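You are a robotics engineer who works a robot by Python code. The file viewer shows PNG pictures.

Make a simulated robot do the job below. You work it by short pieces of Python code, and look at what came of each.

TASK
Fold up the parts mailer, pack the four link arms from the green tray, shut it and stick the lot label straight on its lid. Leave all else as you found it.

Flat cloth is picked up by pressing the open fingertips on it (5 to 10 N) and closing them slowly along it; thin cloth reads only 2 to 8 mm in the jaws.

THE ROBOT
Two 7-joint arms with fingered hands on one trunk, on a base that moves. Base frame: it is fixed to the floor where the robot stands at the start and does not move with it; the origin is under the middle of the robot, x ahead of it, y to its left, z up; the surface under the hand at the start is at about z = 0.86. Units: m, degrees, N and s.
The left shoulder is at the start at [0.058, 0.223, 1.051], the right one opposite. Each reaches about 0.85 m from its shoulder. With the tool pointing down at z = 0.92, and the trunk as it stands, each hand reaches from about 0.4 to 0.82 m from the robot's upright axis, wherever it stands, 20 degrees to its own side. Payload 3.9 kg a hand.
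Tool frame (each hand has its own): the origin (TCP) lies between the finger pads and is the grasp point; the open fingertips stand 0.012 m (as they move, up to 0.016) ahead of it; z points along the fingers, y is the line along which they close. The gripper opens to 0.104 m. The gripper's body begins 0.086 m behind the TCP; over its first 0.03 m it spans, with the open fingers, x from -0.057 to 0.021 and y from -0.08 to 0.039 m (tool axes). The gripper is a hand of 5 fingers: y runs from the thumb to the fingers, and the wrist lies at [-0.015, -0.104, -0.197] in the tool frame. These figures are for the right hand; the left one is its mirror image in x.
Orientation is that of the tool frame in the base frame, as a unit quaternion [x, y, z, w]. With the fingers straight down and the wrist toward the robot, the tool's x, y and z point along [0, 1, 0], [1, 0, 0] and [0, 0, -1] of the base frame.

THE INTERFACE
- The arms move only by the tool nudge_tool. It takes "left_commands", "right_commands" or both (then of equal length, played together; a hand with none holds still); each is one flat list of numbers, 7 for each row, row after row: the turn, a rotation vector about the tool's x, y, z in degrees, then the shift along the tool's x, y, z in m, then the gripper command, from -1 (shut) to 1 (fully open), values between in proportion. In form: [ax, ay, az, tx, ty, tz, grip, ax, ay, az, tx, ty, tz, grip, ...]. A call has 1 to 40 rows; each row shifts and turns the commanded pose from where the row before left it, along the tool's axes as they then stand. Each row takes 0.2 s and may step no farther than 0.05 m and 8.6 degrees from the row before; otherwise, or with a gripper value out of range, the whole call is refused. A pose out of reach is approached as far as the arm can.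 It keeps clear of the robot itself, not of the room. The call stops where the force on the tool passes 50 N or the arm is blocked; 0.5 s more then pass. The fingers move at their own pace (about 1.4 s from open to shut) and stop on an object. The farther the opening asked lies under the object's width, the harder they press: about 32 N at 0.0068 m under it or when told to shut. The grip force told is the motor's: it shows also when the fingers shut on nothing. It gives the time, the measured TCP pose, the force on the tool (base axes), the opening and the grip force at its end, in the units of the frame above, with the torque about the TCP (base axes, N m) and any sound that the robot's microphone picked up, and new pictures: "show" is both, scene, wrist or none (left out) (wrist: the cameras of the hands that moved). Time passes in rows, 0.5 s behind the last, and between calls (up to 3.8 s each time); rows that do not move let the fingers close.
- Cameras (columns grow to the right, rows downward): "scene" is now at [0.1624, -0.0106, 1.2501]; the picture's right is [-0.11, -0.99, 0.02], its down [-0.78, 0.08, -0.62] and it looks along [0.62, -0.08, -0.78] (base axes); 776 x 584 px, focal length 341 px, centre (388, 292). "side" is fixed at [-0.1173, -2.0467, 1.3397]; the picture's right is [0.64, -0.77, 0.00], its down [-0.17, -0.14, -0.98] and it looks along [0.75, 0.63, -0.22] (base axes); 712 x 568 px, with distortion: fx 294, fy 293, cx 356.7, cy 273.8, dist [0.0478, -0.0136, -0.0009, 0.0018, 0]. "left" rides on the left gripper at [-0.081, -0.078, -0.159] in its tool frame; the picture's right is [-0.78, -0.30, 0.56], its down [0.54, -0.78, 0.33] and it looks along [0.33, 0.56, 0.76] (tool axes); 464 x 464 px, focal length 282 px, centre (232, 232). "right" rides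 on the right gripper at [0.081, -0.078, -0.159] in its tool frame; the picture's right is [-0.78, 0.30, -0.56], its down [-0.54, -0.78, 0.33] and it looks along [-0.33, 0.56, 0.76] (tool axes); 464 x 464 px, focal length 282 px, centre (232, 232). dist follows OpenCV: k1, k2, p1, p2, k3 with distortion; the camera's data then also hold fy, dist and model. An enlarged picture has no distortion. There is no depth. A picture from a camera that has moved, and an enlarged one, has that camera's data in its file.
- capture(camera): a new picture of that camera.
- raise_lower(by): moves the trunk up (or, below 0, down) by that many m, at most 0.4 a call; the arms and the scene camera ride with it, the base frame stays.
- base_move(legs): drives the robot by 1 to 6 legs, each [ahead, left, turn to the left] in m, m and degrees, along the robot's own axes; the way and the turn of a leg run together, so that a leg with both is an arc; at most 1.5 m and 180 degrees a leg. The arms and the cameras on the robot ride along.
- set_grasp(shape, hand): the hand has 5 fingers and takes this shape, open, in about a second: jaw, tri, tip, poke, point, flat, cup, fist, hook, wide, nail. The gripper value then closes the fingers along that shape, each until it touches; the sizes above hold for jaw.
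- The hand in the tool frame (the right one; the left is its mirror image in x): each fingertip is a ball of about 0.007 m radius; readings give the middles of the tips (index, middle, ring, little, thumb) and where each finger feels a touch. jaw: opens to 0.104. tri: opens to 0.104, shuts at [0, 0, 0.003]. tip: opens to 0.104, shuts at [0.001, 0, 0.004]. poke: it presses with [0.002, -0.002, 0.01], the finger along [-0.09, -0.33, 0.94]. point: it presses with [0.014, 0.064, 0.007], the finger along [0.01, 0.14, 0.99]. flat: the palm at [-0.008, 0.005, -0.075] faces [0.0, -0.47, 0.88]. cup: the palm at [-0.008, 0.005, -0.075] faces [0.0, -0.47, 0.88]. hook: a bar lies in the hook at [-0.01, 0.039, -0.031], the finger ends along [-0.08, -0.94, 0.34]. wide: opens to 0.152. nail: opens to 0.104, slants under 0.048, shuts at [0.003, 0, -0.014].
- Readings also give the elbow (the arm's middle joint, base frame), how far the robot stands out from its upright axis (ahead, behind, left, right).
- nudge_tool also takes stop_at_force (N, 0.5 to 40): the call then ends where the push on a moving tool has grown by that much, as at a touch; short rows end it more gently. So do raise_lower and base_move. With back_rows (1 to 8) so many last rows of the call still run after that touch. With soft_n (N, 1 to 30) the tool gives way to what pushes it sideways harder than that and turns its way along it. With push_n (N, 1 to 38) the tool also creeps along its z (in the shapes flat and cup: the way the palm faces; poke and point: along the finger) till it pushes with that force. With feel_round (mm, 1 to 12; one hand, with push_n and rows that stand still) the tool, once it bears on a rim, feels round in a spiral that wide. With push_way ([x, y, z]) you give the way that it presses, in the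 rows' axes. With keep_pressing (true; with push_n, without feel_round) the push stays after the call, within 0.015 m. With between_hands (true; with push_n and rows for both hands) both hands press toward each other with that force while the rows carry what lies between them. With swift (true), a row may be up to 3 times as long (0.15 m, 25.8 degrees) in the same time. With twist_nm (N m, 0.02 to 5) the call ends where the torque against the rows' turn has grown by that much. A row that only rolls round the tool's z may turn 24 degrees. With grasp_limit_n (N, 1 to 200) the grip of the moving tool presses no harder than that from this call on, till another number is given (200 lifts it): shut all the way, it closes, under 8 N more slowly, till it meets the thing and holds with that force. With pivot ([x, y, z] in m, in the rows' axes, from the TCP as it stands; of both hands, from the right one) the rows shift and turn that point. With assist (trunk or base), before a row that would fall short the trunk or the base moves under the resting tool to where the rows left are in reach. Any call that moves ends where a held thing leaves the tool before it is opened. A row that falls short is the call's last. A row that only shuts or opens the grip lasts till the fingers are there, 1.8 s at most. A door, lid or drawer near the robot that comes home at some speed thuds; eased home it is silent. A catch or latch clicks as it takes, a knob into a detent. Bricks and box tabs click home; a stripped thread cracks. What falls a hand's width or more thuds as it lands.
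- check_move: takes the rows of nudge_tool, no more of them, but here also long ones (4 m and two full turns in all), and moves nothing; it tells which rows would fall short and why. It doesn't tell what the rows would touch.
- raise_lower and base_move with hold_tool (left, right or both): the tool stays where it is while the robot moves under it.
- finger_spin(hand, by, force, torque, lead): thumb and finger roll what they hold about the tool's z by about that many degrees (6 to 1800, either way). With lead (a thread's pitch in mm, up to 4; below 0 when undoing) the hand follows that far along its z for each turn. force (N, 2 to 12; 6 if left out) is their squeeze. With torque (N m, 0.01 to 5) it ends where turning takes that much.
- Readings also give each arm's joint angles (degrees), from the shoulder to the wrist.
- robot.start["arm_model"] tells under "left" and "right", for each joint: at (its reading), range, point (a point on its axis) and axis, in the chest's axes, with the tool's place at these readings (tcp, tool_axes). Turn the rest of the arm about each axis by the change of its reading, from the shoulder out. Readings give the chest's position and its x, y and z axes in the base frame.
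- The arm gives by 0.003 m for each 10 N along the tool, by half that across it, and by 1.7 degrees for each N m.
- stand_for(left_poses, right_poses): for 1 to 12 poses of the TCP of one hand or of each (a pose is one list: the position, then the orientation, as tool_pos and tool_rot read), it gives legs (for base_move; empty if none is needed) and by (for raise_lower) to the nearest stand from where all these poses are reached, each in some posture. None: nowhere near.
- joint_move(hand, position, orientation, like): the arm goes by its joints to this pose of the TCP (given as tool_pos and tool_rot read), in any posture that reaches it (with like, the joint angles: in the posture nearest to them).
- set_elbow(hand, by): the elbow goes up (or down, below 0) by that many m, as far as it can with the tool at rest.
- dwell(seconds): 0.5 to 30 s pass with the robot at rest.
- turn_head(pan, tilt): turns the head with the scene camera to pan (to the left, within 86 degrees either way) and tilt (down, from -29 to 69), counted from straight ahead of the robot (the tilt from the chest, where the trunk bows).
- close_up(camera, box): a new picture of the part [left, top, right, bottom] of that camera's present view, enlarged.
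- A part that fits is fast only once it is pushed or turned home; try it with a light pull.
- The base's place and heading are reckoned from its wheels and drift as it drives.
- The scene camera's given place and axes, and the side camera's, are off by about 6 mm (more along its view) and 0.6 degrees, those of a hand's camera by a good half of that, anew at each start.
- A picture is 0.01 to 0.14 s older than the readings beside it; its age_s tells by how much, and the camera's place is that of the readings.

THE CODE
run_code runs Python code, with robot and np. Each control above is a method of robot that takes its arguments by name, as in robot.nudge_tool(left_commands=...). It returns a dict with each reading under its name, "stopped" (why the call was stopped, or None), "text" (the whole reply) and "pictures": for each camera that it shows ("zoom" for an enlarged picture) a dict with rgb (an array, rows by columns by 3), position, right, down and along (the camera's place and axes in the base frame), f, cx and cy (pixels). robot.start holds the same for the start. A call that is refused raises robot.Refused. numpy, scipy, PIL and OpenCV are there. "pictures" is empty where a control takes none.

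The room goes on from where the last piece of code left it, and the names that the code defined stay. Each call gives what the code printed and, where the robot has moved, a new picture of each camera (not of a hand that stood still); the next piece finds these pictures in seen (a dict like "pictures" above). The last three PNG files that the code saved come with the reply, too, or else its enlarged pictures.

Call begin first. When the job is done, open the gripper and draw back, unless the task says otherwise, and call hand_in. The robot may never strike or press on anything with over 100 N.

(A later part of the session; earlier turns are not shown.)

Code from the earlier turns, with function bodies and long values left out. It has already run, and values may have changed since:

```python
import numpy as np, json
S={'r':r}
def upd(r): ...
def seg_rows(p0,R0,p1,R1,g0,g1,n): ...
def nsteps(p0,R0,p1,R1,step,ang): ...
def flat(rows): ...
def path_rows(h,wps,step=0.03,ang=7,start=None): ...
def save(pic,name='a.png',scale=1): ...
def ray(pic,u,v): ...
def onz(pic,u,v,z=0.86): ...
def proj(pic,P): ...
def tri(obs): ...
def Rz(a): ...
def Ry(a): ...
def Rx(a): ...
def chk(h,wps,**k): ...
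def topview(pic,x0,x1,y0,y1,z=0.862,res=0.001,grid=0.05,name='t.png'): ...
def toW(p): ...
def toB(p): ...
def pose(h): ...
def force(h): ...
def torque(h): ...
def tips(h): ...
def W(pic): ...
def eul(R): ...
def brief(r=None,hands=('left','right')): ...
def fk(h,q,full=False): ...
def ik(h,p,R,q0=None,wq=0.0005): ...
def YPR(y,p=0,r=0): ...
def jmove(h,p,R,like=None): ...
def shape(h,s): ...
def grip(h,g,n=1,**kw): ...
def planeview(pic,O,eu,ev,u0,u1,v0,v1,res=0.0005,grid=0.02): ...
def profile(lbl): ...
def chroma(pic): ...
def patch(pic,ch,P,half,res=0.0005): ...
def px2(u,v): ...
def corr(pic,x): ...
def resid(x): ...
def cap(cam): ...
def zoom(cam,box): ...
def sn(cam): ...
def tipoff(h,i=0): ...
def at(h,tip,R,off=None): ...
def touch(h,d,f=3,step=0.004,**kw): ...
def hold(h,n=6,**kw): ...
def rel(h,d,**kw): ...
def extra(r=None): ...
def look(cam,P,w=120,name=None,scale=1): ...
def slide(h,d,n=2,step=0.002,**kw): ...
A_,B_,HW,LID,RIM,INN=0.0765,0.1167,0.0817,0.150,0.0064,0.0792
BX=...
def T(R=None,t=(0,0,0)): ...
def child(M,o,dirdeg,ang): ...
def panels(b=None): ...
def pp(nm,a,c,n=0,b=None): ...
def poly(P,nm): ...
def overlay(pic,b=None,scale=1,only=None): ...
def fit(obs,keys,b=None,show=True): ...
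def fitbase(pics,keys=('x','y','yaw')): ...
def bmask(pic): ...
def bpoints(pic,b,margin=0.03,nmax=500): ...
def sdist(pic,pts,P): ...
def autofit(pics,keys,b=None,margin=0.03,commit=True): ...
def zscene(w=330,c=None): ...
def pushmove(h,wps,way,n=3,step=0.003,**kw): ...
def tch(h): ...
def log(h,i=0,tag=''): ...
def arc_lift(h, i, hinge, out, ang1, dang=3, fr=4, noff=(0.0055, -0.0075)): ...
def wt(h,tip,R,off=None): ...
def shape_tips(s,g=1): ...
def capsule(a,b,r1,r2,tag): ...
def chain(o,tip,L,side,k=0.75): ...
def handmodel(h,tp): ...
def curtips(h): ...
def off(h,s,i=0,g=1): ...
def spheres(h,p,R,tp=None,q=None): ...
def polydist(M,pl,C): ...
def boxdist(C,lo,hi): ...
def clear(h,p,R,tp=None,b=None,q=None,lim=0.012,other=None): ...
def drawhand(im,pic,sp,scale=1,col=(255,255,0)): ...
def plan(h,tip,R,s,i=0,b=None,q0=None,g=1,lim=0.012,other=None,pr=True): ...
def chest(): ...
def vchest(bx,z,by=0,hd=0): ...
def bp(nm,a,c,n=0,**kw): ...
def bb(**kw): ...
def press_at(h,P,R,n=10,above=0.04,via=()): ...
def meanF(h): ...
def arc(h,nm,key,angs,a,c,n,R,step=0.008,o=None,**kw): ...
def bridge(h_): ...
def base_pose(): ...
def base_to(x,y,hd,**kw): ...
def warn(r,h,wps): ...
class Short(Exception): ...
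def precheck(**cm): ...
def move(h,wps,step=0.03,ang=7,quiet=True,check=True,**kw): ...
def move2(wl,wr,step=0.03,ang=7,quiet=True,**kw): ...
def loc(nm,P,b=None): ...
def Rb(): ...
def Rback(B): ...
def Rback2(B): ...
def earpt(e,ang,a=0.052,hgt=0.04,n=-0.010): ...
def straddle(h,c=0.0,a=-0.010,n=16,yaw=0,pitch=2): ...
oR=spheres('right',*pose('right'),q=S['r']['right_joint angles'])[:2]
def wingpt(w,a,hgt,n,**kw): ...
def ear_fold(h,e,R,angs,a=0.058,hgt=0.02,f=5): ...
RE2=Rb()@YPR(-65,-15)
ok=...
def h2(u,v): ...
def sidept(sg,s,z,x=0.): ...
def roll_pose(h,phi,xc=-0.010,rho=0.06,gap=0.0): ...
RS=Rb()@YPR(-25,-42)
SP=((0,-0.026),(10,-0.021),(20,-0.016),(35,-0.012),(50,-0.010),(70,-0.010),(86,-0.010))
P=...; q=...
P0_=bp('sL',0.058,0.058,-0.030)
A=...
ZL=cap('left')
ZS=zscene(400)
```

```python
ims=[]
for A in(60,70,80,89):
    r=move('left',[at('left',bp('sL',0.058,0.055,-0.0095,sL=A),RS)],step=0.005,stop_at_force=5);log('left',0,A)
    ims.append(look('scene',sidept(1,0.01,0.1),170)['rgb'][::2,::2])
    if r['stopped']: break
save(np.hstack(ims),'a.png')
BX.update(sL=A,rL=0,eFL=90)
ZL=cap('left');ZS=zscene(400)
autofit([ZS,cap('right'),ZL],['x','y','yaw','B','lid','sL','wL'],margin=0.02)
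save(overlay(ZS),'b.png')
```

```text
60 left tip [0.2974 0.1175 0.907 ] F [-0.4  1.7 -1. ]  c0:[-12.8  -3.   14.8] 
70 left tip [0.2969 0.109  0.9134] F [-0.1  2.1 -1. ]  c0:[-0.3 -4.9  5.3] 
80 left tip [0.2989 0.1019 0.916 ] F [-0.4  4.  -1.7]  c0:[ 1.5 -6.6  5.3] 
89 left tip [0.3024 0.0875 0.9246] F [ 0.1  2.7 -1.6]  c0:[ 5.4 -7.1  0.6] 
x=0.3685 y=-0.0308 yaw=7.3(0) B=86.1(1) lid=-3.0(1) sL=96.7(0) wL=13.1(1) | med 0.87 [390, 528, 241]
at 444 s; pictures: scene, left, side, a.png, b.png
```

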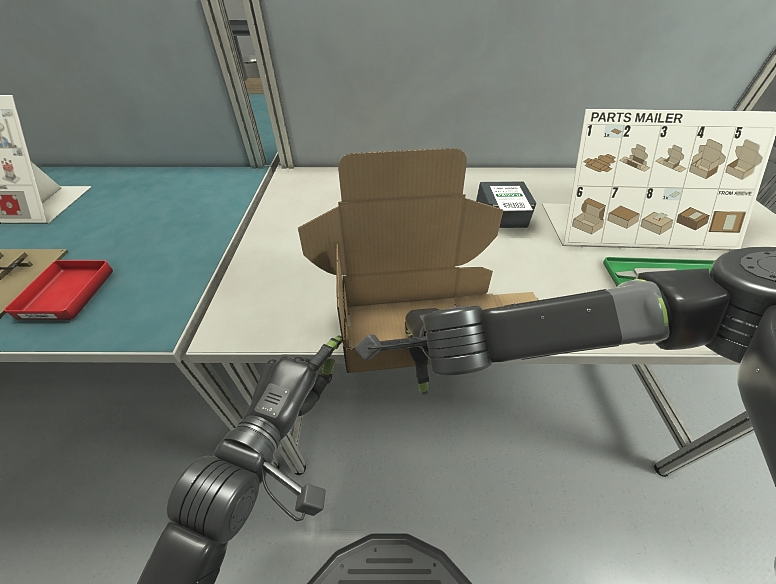

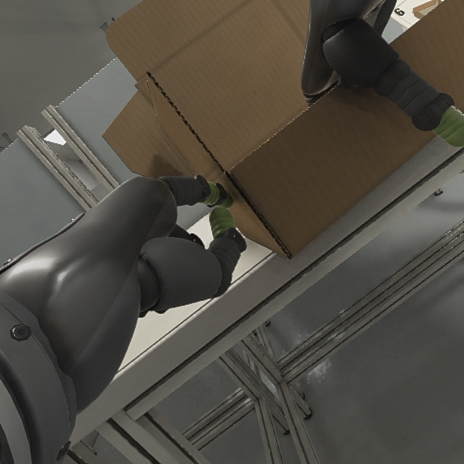

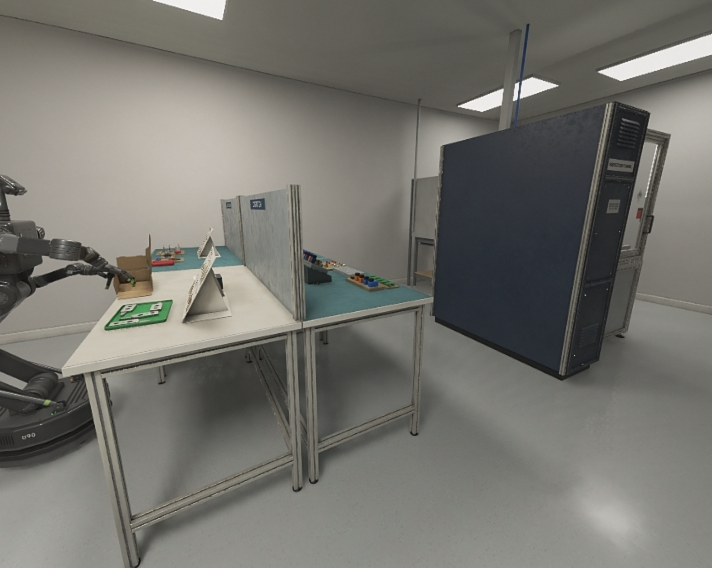

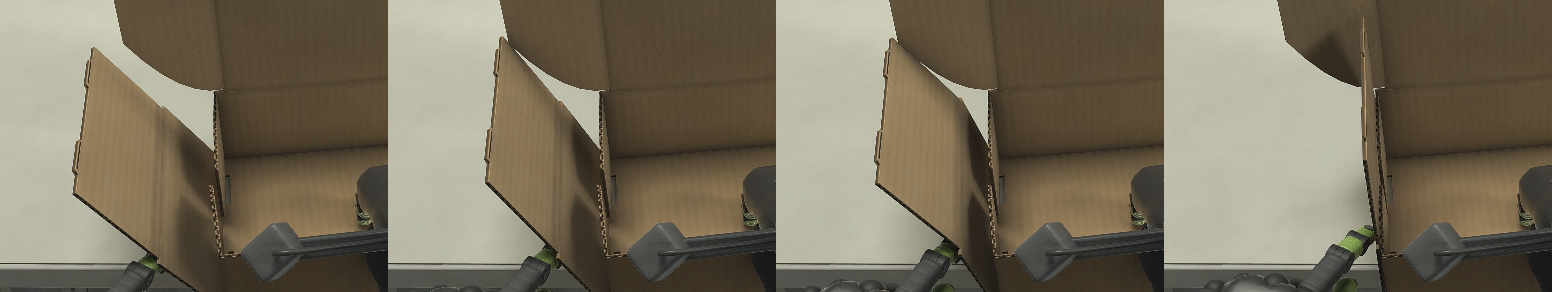

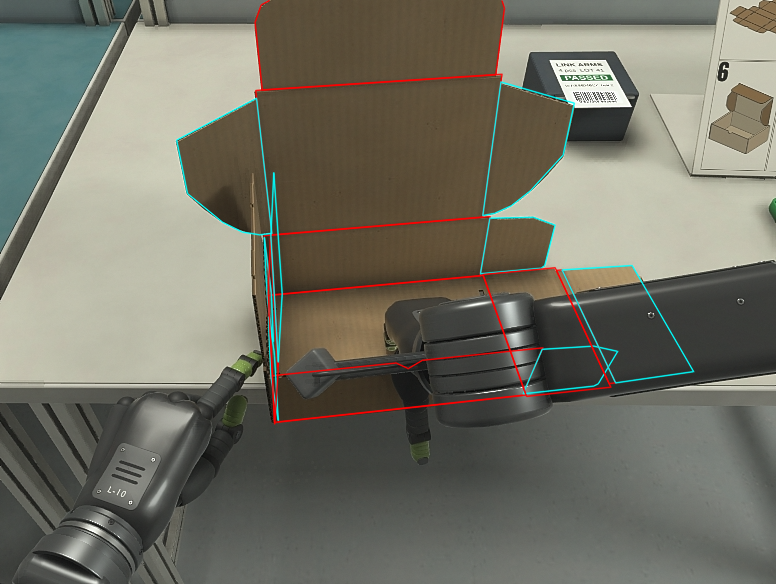

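```python
BX.update(sL=90,x=0.369,y=-0.030,yaw=7.0)
def inner(sd,phi,rho=0.058,c=0.0,n=-0.0095,A=90,split=0.5):
    r_=min(90,phi*split);kw={'s'+sd:A,'r'+sd:r_,'i'+sd:phi-r_}
    return bp('i'+sd,rho,c,n,**kw),bb(**kw)
q=None;WP=[]
for rho,c,yw,pt in((-0.02,0.05,-45,-35),(0.015,0.04,-65,-28),(0.058,0.025,-80,-22)):
    P,b=inner('L',0,rho,c);R=Rb()@YPR(yw,pt);q=plan('left',P,R,'point',b=b,q0=q,other=oR);WP.append(at('left',P,R))
PH=((20,-20),(40,-15),(60,-10),(80,-2),(100,6),(115,12),(125,16))
for phi,pt in PH:
    P,b=inner('L',phi,0.058,0.022);R=Rb()@YPR(-85,pt);q=plan('left',P,R,'point',b=b,q0=q,other=oR)
```

```text
left [0.304 0.089 0.93 ] [-38. -35.  -0.] [ -7  41 -15 133  39 -34  -1]  {'eFL': 'i3:4 i2:12', 'sL': 'i3:0 i2:8', 'rL': 'i3:7 i2:8', 'iL': 'i2:10 i3:10'}
left [0.314 0.09  0.965] [-58. -28.  -0.] [ 14  46 -14 122  80 -53 -28]  {'rL': 'i3:9', 'iL': 'i3:1 i2:8'}
left [0.329 0.092 1.008] [-73. -22.   0.] [ 36  43 -19 108  93 -74 -37]  {'iL': 'i3:0 i2:7'}
left [0.334 0.071 1.008] [-78. -20.   0.] [ 42  38 -24 103  93 -78 -39]  {'iL': 'i3:0 i2:11'}
left [0.337 0.051 1.   ] [-78. -15.   0.] [ 46  36 -28 103  88 -80 -35]  {'iL': 'i3:1'}
left [0.339 0.035 0.986] [-78. -10.   0.] [ 49  34 -33 103  83 -82 -31]  {'iL': 'i3:0'}
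left [0.34  0.024 0.968] [-78.  -2.   0.] [ 54  31 -38 101  78 -87 -27]  {'iL': 'i3:1'}
left [0.341 0.02  0.947] [-78.   6.   0.] [ 58  28 -43  99  74 -92 -24]  {'iL': 'i3:1'}
left [0.34  0.022 0.931] [-78.  12.   0.] [ 60  26 -47  97  72 -95 -23]  {'iL': 'i3:1'}
left [0.34  0.025 0.921] [-78.  16.   0.] [ 61  25 -49  95  70 -97 -22]  {'rL': 't2:8 t3:9 m2:11', 'iL': 'i3:0 t2:7 t3:8'}
at 444 s; pictures: none, as the robot has not moved
```

```python
WP=[]
for rho,c,yw,pt in((-0.02,0.05,-45,-35),(0.015,0.04,-65,-28),(0.058,0.025,-80,-22)):
    P,b=inner('L',0,rho,c,n=-0.0125);WP.append(at('left',P,Rb()@YPR(yw,pt)))
move('left',WP,step=0.006,ang=3);log('left')
ims=[]
for phi,pt in PH[:5]:
    P,b=inner('L',phi,0.058,0.022);R=Rb()@YPR(-85,pt)
    r=move('left',[at('left',P,R)],step=0.005,stop_at_force=7);log('left',0,phi)
    ims.append(look('scene',sidept(1,-0.02,0.09),150)['rgb'][::2,::2])
    if r['stopped']: break
BX.update(b)
save(np.hstack(ims[-4:]),'a.png')
z=look('left',sidept(1,-0.01,0.07,-0.07),260);save(overlay(z,None,2),'b.png')
```

```text
left tip [0.3293 0.0986 1.0071] F [-0.   0.9 -0.6]  c0:[-3.7 -9.3 -3.3] 
20 left tip [0.3353 0.0713 1.0085] F [-0.7 -0.3  0.2]  c0:[-3.  -7.1 -4.1] 
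40 left tip [0.3345 0.0496 0.9978] F [0.3 0.8 0.5]  c0:[ 1.  -8.2 -2.2] 
60 left tip [0.3389 0.0351 0.9894] F [-0.5  0.4  1.8]  c0:[-2.3 -7.  -4.1] 
80 left tip [0.3414 0.0227 0.9659] F [-0.5  1.9  1.6]  c0:[-2.  -6.1 -5.5] 
100 left tip [0.3393 0.0177 0.9475] F [0.8 0.1 1.7]  c0:[-0.4  1.2 -6.7]
at 457 s; pictures: scene, left, side, a.png, b.png
```

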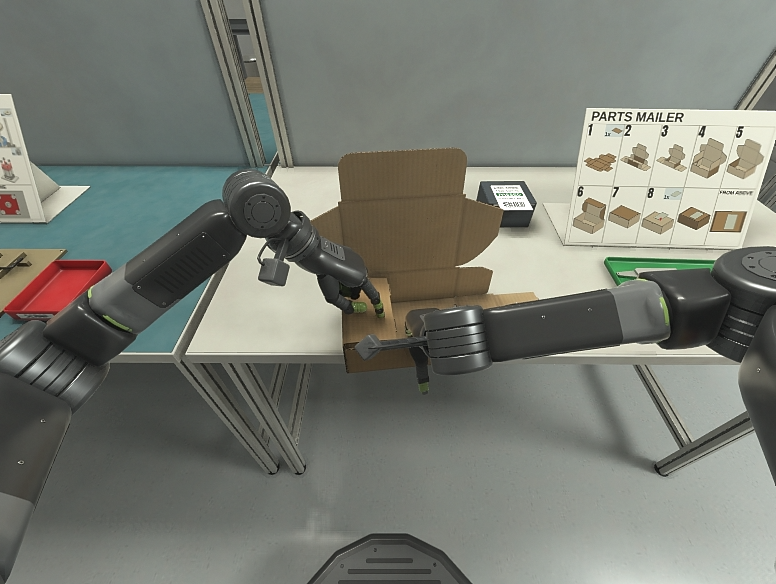

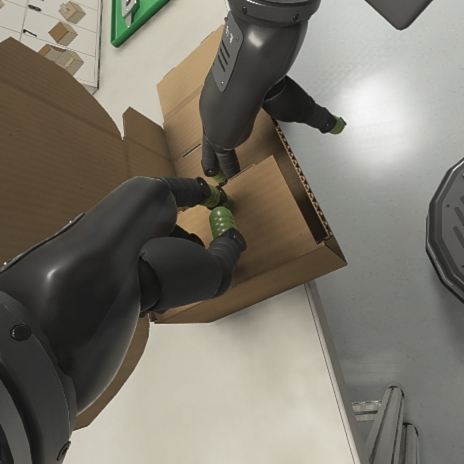

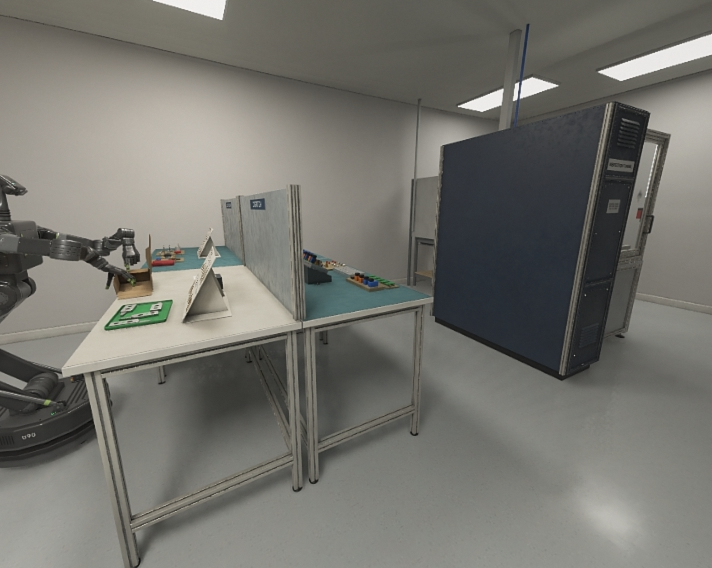

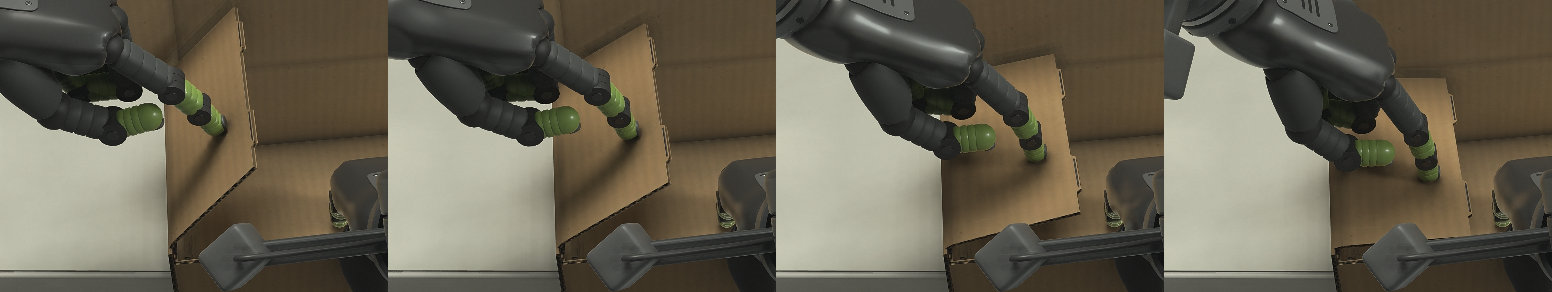

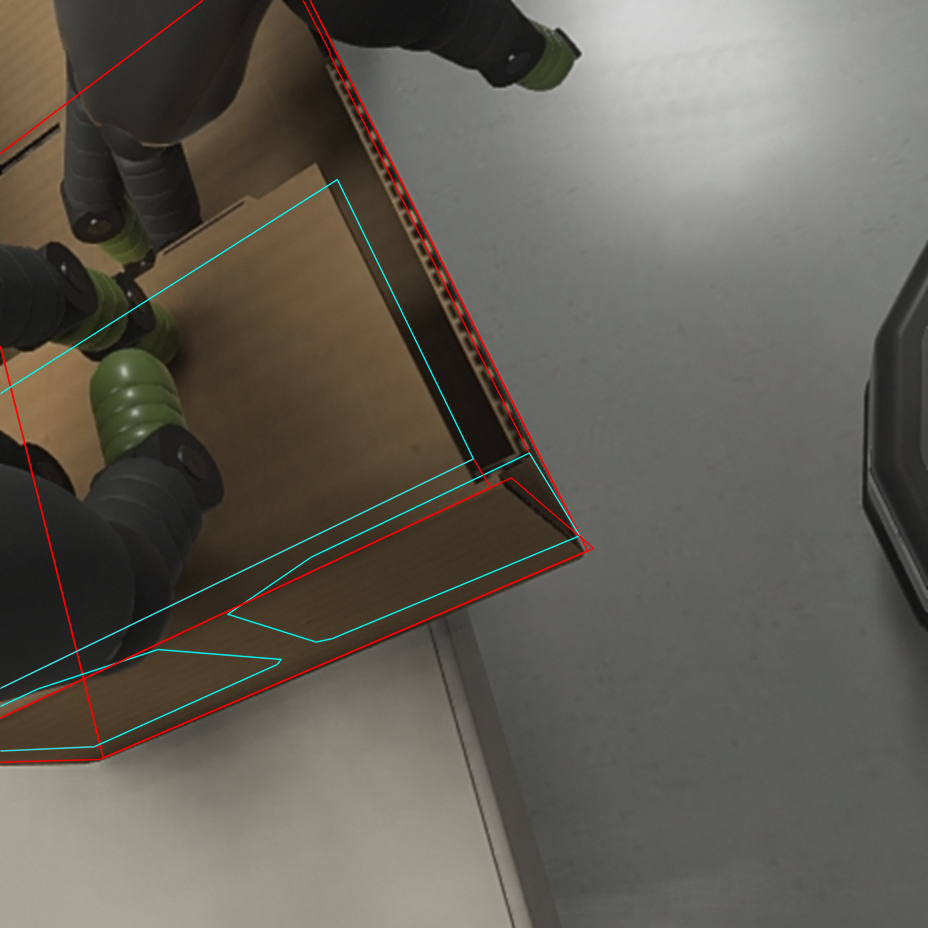

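```python
for phi,pt in PH[5:]:
    P,b=inner('L',phi,0.058,0.022);R=Rb()@YPR(-85,pt)
    r=move('left',[at('left',P,R)],step=0.005,stop_at_force=7);log('left',0,phi)
z=look('left',sidept(1,-0.01,0.07,-0.07),260);save(overlay(z,b,1.5),'a.png')
move('left',[at('left',sidept(1,s,z_,-0.022),Rb()@YPR(-85,pt)) for s,z_,pt in((-0.06,0.09,5),(-0.04,0.14,0),(0.0,0.185,-5),(0.06,0.20,-10))],step=0.01)
BX.update(sL=60,rL=35,iL=35)
ZL=cap('left');ZS=zscene(330)
save(overlay(ZL,None,2),'b.png');save(overlay(ZS),'c.png')
```

```text
115 left tip [0.34   0.0241 0.9316] F [-0.1 -0.1  2.4]  c0:[-0.4  1.7 -3.8] 
125 left tip [0.3408 0.0251 0.9223] F [0.6 0.9 0.7]  c0:[-0.1  2.5 -5.6]
at 464 s; pictures: scene, left, side, a.png, b.png, c.png
```

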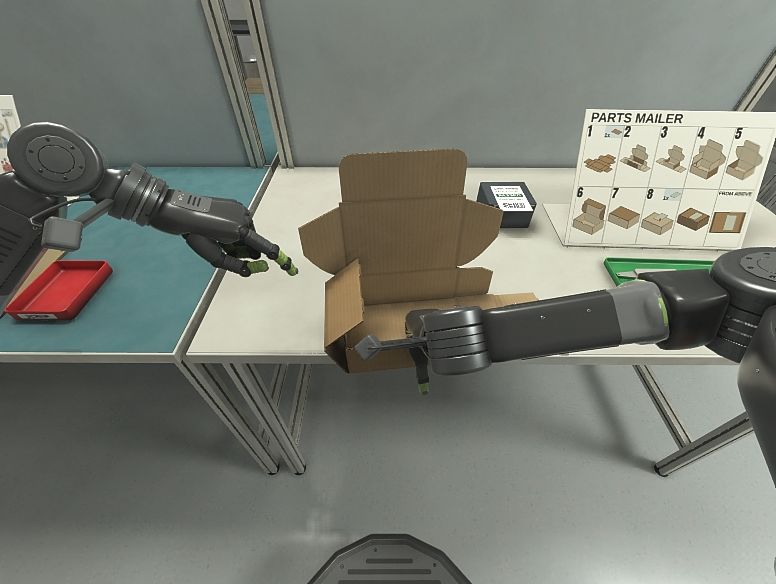

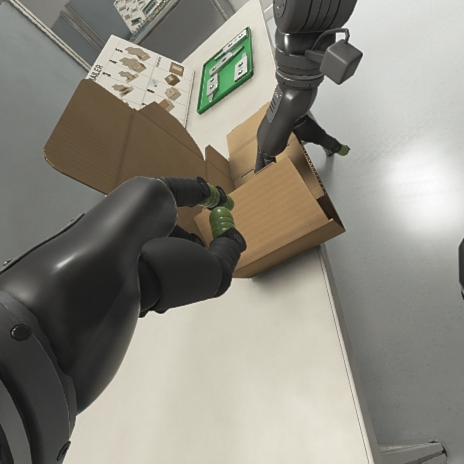

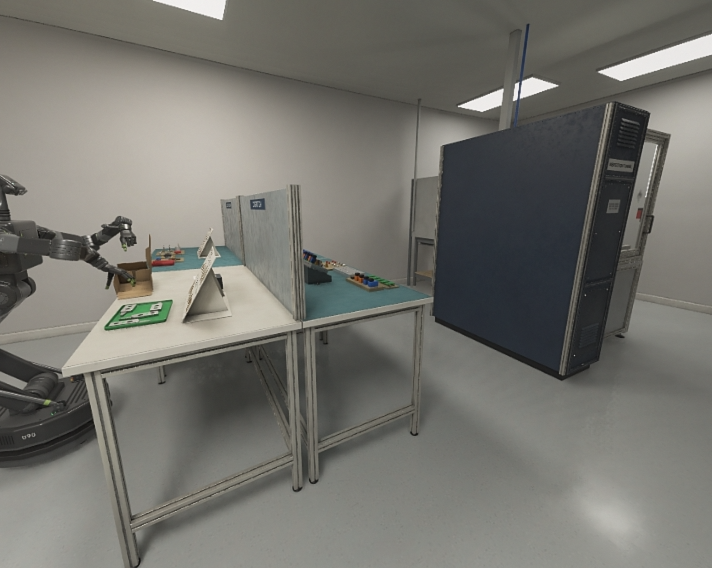

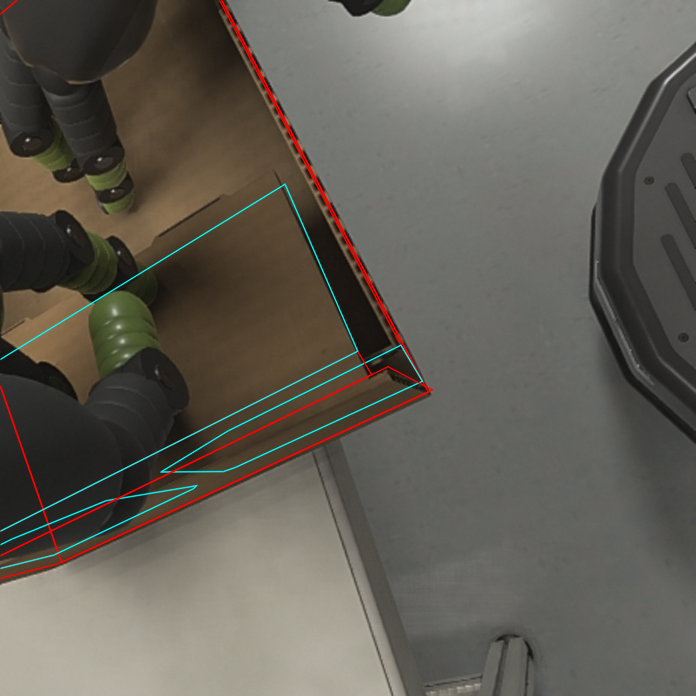

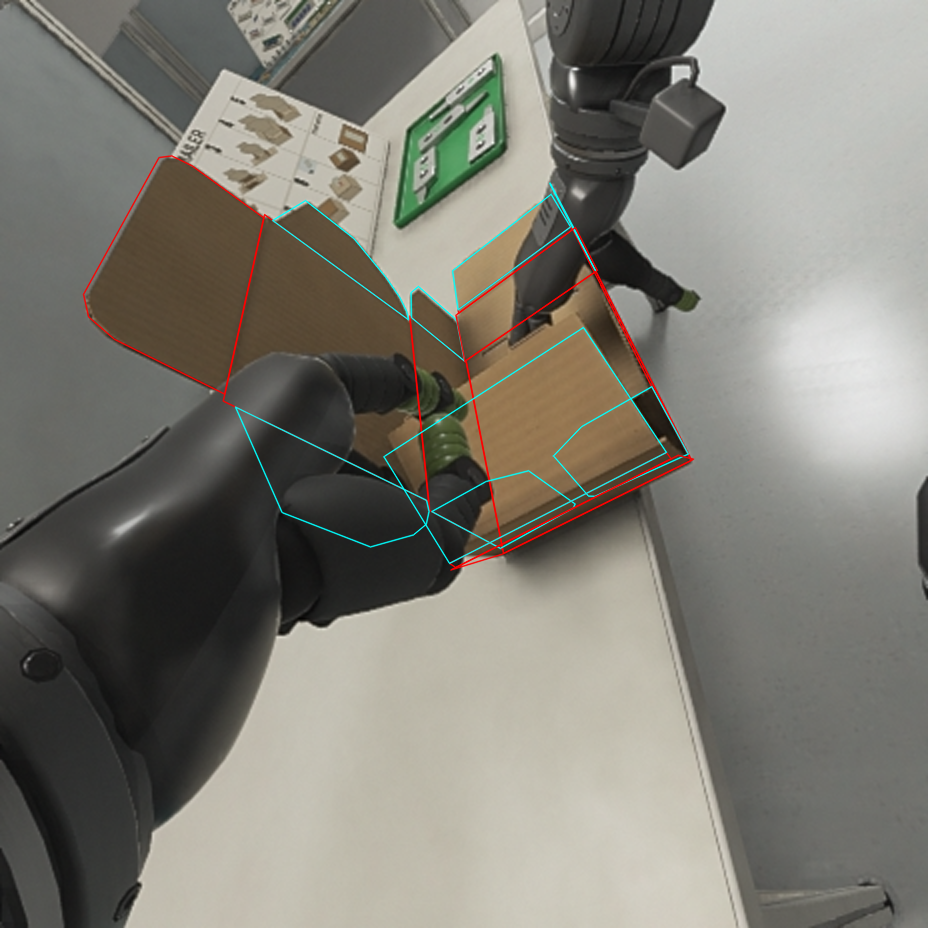

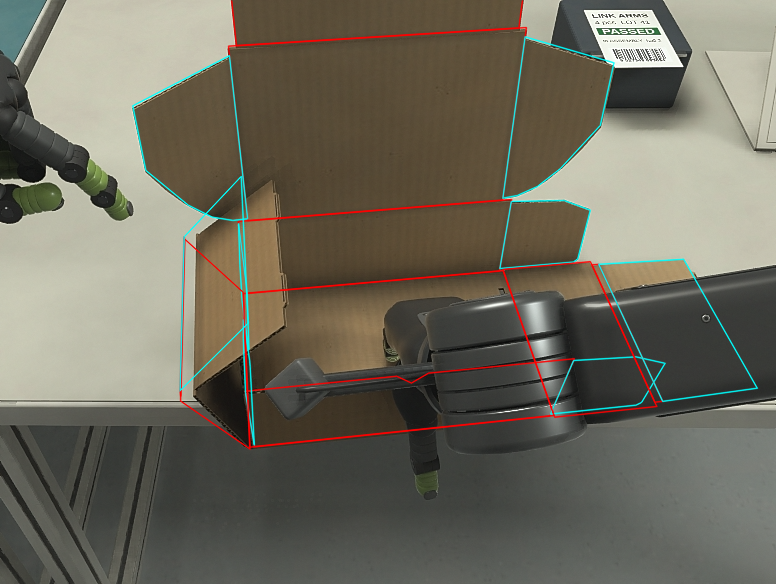

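```python
def jaw_pose(h,ts,tz,d,pit,xc=-0.010):
    sg=1 if h=='left' else -1
    g=float(np.clip((d-0.015)/(0.1179-0.015)*2-1,-1,1));R=Rb()@YPR(-90*sg,pit)
    return sidept(sg,ts,tz,xc)-R@off(h,'jaw',4,g),R,g
def roll_pose(h,phi,xc=-0.010,rho=0.06,ts=0.0100):
    sg=1 if h=='left' else -1;sd='L' if sg>0 else 'R'
    P,b=inner(sd,phi,rho,0.0);l=loc('base',P);fs=sg*l[1]-B_;fz=l[2]
    pit=np.interp(phi,[90,120,150,180],[-18,-12,-6,0])
    d=(ts-fs)/np.cos(np.radians(pit))
    return jaw_pose(h,ts,fz+d*np.sin(np.radians(pit))+0.002,d,pit,xc)
shape('left','jaw');grip('left',0.3,grasp_limit_n=25)
BX.update(sL=66,rL=38,iL=38)
APP=[jaw_pose('left',0.075,0.12,0.082,-30),jaw_pose('left',0.056,0.088,0.082,-30),jaw_pose('left',0.035,0.07,0.082,-26),jaw_pose('left',0.012,0.066,0.082,-18)]
for w in APP: print(clear('left',w[0],w[1],shape_tips('jaw',w[2]),other=oR))
move('left',APP[:1],step=0.015)
for w in APP[1:]:
    r=move('left',[w],step=0.006,stop_at_force=8);log('left',1)
ims=[look('scene',sidept(1,-0.02,0.06),150)['rgb'][::2,::2]]
for phi in(110,130,150):
    w=roll_pose('left',phi);r=move('left',[w],step=0.004,stop_at_force=10);log('left',1,phi);print(w[2],S['r']['left_gripper_width'],S['r']['left_finger_force'],loc('base',tips('left')[1]),loc('base',tips('left')[4]))
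    ims.append(look('scene',sidept(1,-0.02,0.06),150)['rgb'][::2,::2])
    if r['stopped']: break
save(np.hstack(ims),'a.png')
z=look('left',sidept(1,-0.01,0.05,-0.07),260);save(z,'b.png',1.5)
```

```text
{}
{'iL': 'm3:-2 i3:-1 r3:3'}
{'sL': 't3:-6 t2:9', 'rL': 't3:-4 t2:8', 'iL': 'l3:-7 i2:-6 r2:-1'}
{'eFL': 't3:6', 'sL': 't2:2 t3:3', 'rL': 't2:-2 t3:-1', 'iL': 't2:-7 t3:-5 l1:12'}
 left tip [0.3584 0.0707 0.9904] F [ 0.1 -0.1  0.6]  
 left tip [0.3614 0.0463 0.967 ] F [ 0.  -0.3  0.8]  c1:[-5.2 -3.8 -6.9] 
 left tip [0.3638 0.0204 0.9504] F [-1.2  0.1  1.2]  c1:[-1.5 -4.7 -7.6] 
110 left tip [0.3634 0.0215 0.938 ] F [-0.1 -0.6  1. ]  c1:[ 1.9 -2.2 -7.3] 
0.20826950069345984 0.0631 0.1 [0.0007 0.0518 0.076 ] [-0.0103  0.1287  0.0581]
130 left tip [0.3624 0.0363 0.9264] F [-1.4  2.9  1.9]  c0:[-0.7  2.4 -5. ] c1:[ 4.7  0.6 -8.8] c4:[ 1.2 -4.9 -0.1] stopped in row 4 (left hand): the force on the tool changed 
0.047940047430562016 0.0424 6.8 [0.0015 0.0666 0.0644] [-0.0112  0.1215  0.0546]
at 476 s; pictures: scene, left, side, a.png, b.png
```

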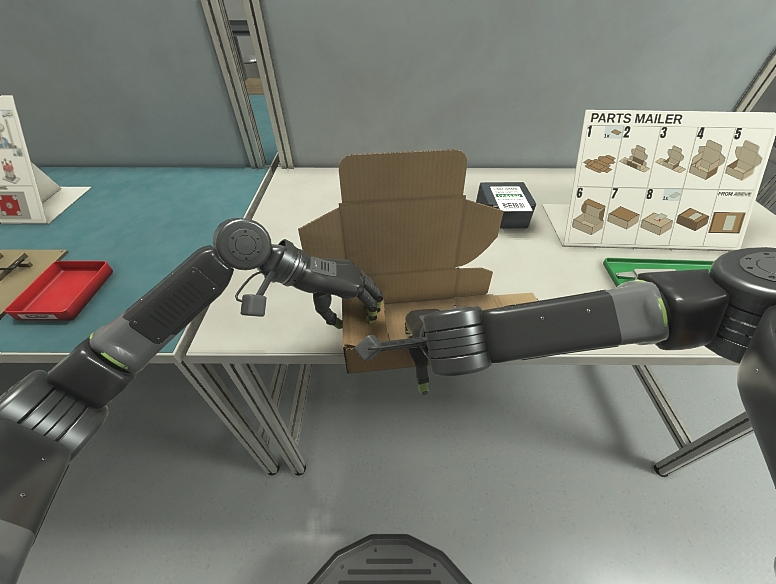

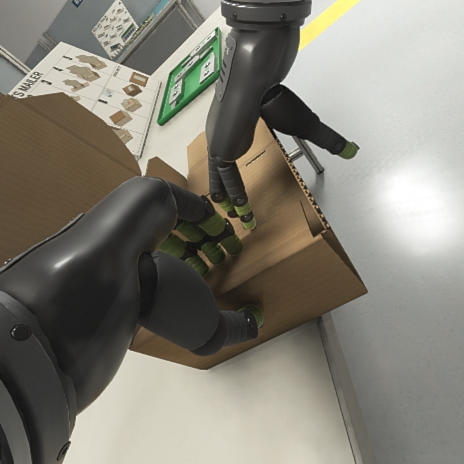

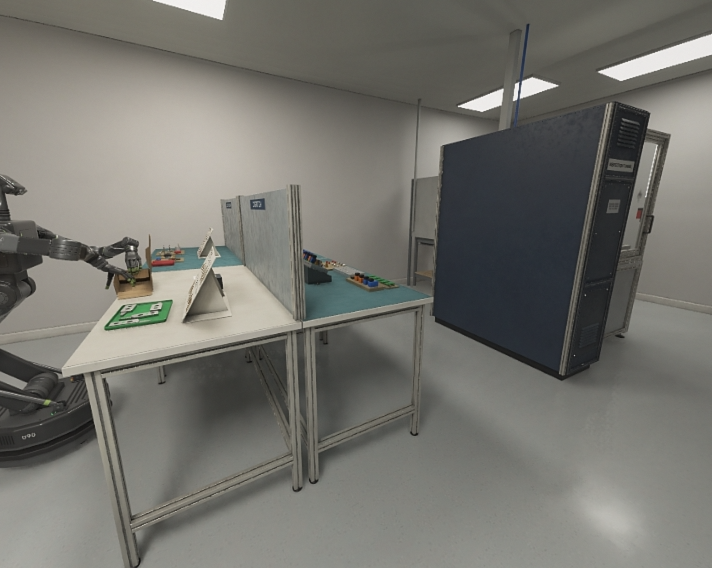

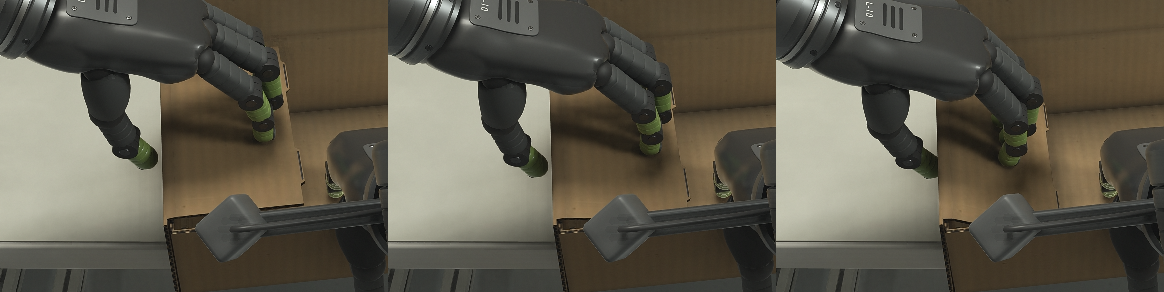

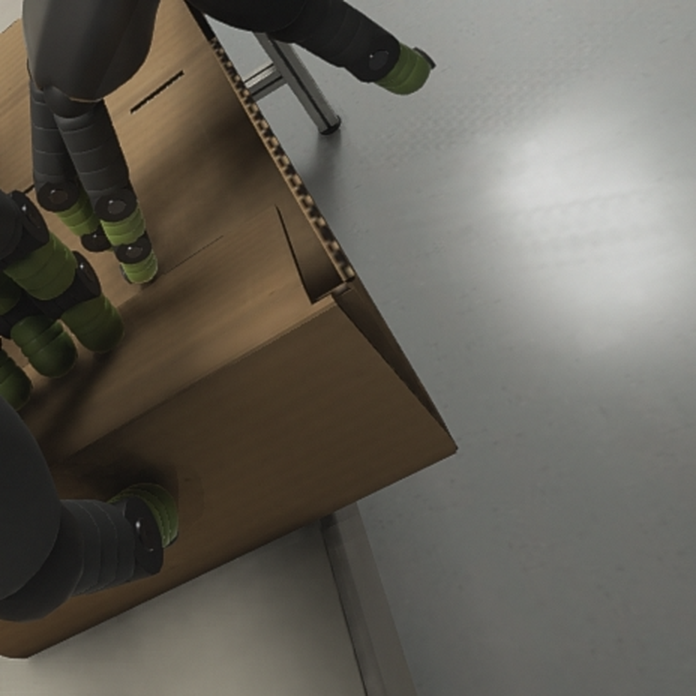

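```python
def st(h,tag=''):
    r=S['r'];sg=1 if h=='left' else -1
    f=loc('base',tips(h)[1]);t=loc('base',tips(h)[4])
    print(tag,'finger s,z %.4f %.4f thumb %.4f %.4f'%(sg*f[1]-B_,f[2],sg*t[1]-B_,t[2]),'w',r[h+'_gripper_width'],'ff',r[h+'_finger_force'],'F',(Rb().T@force(h)).round(1),''.join('imrlt'[k] for k,a in enumerate(tch(h) or []) if a),r['stopped'] and 'STOP' or '')
    for l in r['text'].split('\n'):
        if 'sound' in l or 'click' in l: print('   >>',l)
w=roll_pose('left',130)
move('left',[(w[0],w[1],0.0)],step=0.004);st('left',130)
ims=[]
for phi in(138,146,153,160):
    w=roll_pose('left',phi);r=move('left',[w],step=0.01);st('left',phi);print('  asked',(w[2]+1)/2*0.104)
    ims.append(look('scene',sidept(1,-0.02,0.05),120)['rgb'][::2,::2])
    if np.linalg.norm(force('left'))>12: break
save(np.hstack(ims),'a.png')
z=look('right',sidept(1,-0.01,0.03,0),260);save(z,'b.png',1.5)
```

```text
130 finger s,z -0.0570 0.0532 thumb 0.0090 0.0423 w 0.0508 ff 0.1 F [ 0.3 -1.2  1.7] im 
138 finger s,z -0.0533 0.0468 thumb 0.0074 0.0392 w 0.0465 ff 2.8 F [0.1 0.3 2.8] imrt 
  asked 0.049390175308035904
146 finger s,z -0.0463 0.0423 thumb 0.0065 0.0368 w 0.0401 ff 4.6 F [-0.8  3.6  1.8] imt 
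  asked 0.04341466240625119
153 finger s,z -0.0438 0.0347 thumb 0.0073 0.0306 w 0.0402 ff 12.2 F [0.2 1.9 3. ] it 
  asked 0.03755586686621075
160 finger s,z -0.0300 0.0298 thumb 0.0070 0.0278 w 0.0297 ff 6.3 F [-1.3  4.9  4.3] imt 
  asked 0.031192700329254187
at 480 s; pictures: scene, left, side, a.png, b.png
```

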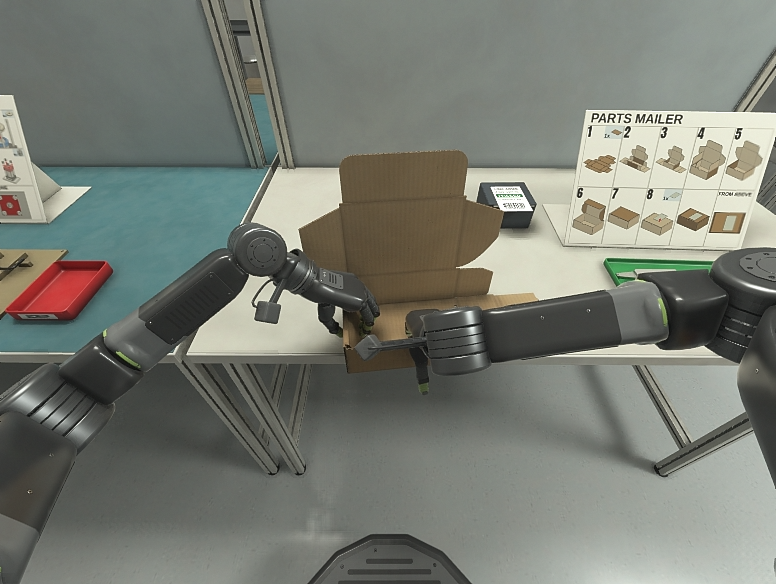

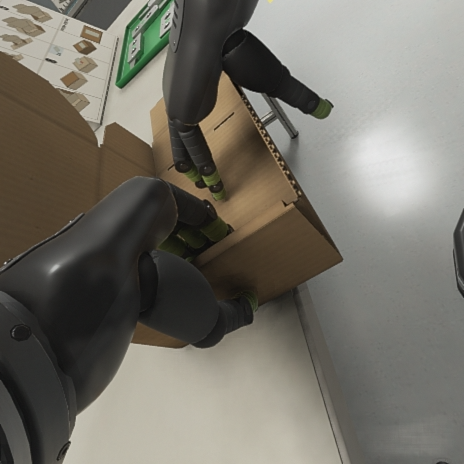

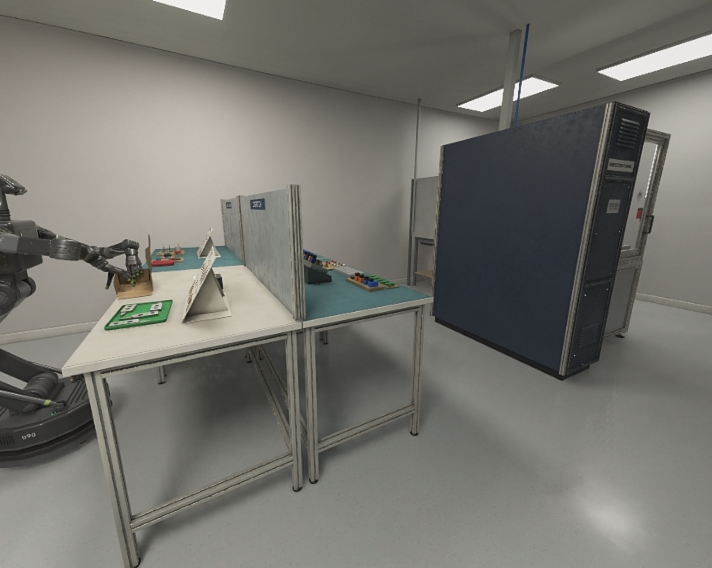

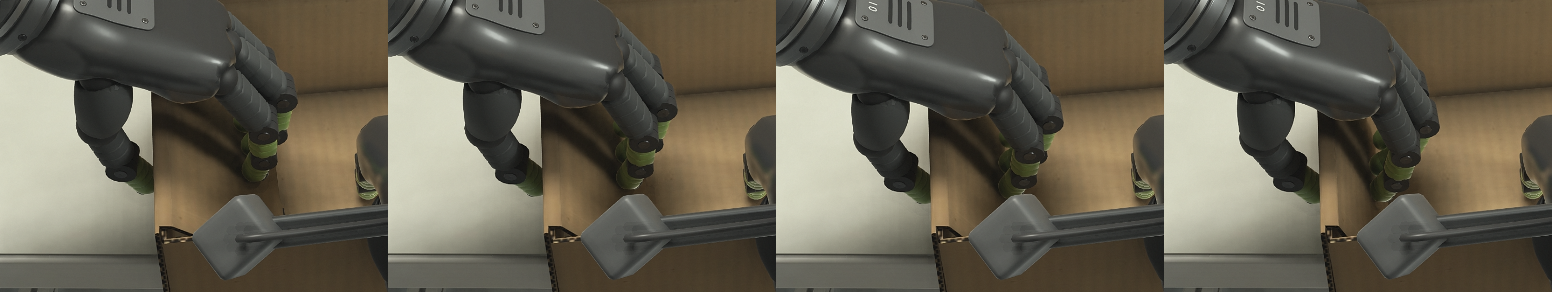

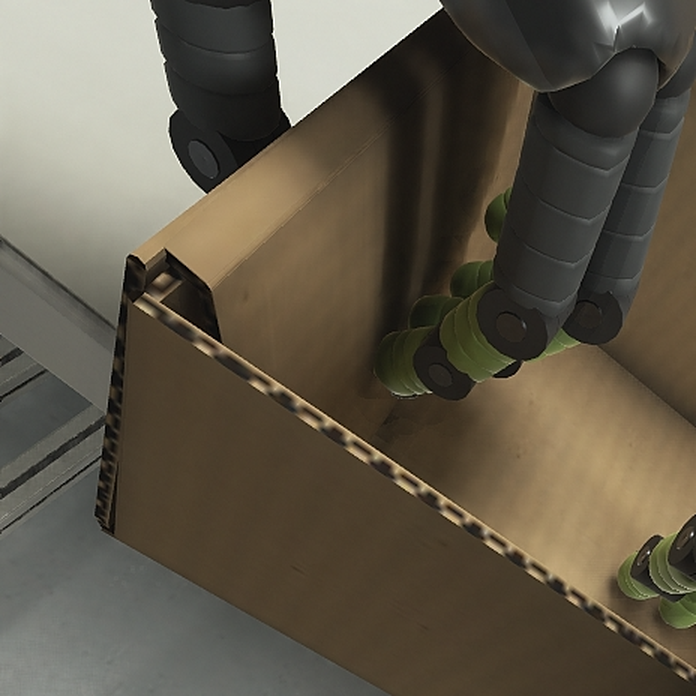

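```python
ims=[]
for phi in(167,173,180):
    w=roll_pose('left',phi,ts=0.009);r=move('left',[w],step=0.01);st('left',phi);print('  asked',(w[2]+1)/2*0.104)
    ims.append(look('right',sidept(1,-0.01,0.03,0),260)['rgb'])
    if np.linalg.norm(force('left'))>15: break
save(np.hstack(ims),'a.png')
```

```text
167 finger s,z -0.0286 0.0285 thumb 0.0068 0.0276 w 0.0261 ff 22.5 F [-1.   6.6  4.1] imt 
  asked 0.023399204868562767
173 finger s,z -0.0294 0.0320 thumb 0.0062 0.0296 w 0.0249 ff 25.2 F [-1.4  4.3  8.4] imrt 
  asked 0.01732222137944031
  !! left off target by 0.007 None
180 finger s,z -0.0280 0.0306 thumb 0.0052 0.0304 w 0.0253 ff 24.8 F [-1.7 -2.  14.7] imrt 
  asked 0.010005830903790142
at 482 s; pictures: scene, left, side, a.png
```

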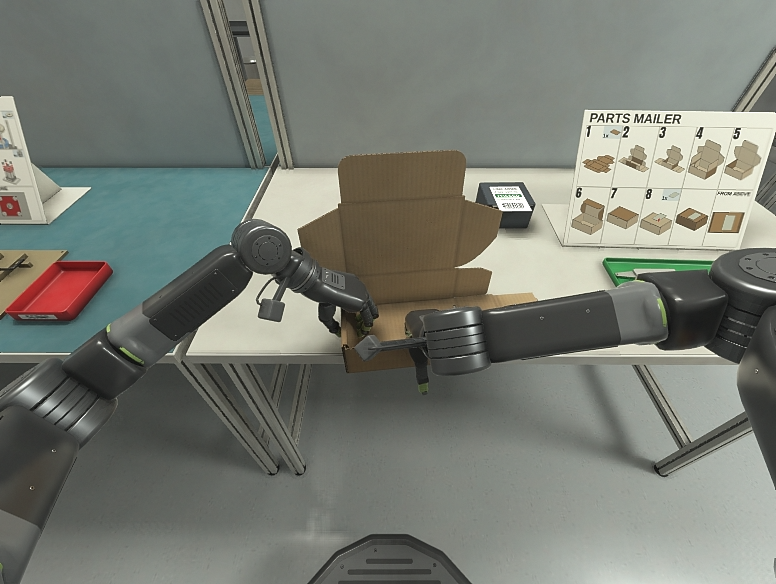

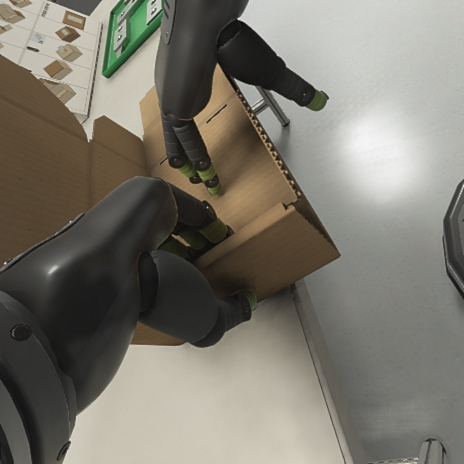

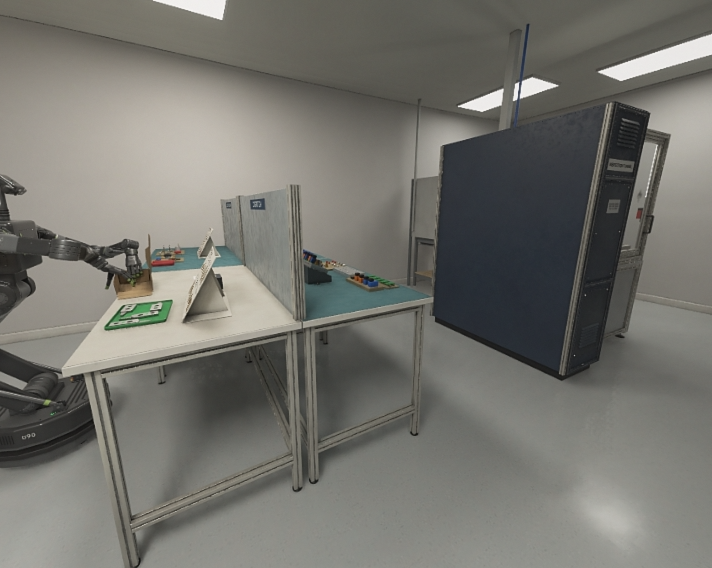

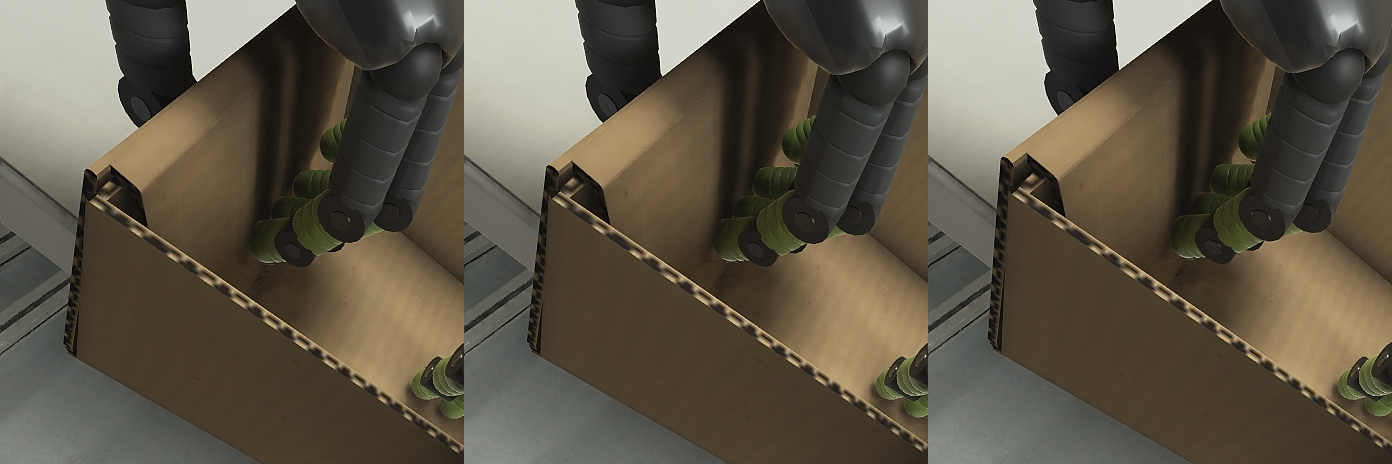

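```python
ims=[]
for k in range(4):
    rel('left',[0,0,0.002]);st('left',k)
    if force('left')[2]<-2 or S['r']['left_gripper_width']<0.015: break
z=look('right',sidept(1,-0.015,0.01,-0.03),120);save(z,'a.png',1.5)
z=look('right',sidept(1,-0.005,0.075,-0.07),70);save(z,'b.png',1.5)
```

```text
0 finger s,z -0.0277 0.0306 thumb 0.0055 0.0305 w 0.0254 ff 24.8 F [-0.3 -3.8 12.6] imrt 
1 finger s,z -0.0289 0.0304 thumb 0.0052 0.0319 w 0.0255 ff 25.3 F [-1.3 -4.3  8.5] imrt 
2 finger s,z -0.0293 0.0299 thumb 0.0069 0.0304 w 0.0248 ff 25.7 F [-1.  -4.   6.4] imrt 
3 finger s,z -0.0290 0.0302 thumb 0.0071 0.0307 w 0.0247 ff 24.7 F [-1.2 -4.5  3.8] imrt
at 485 s; pictures: scene, side, a.png, b.png
```

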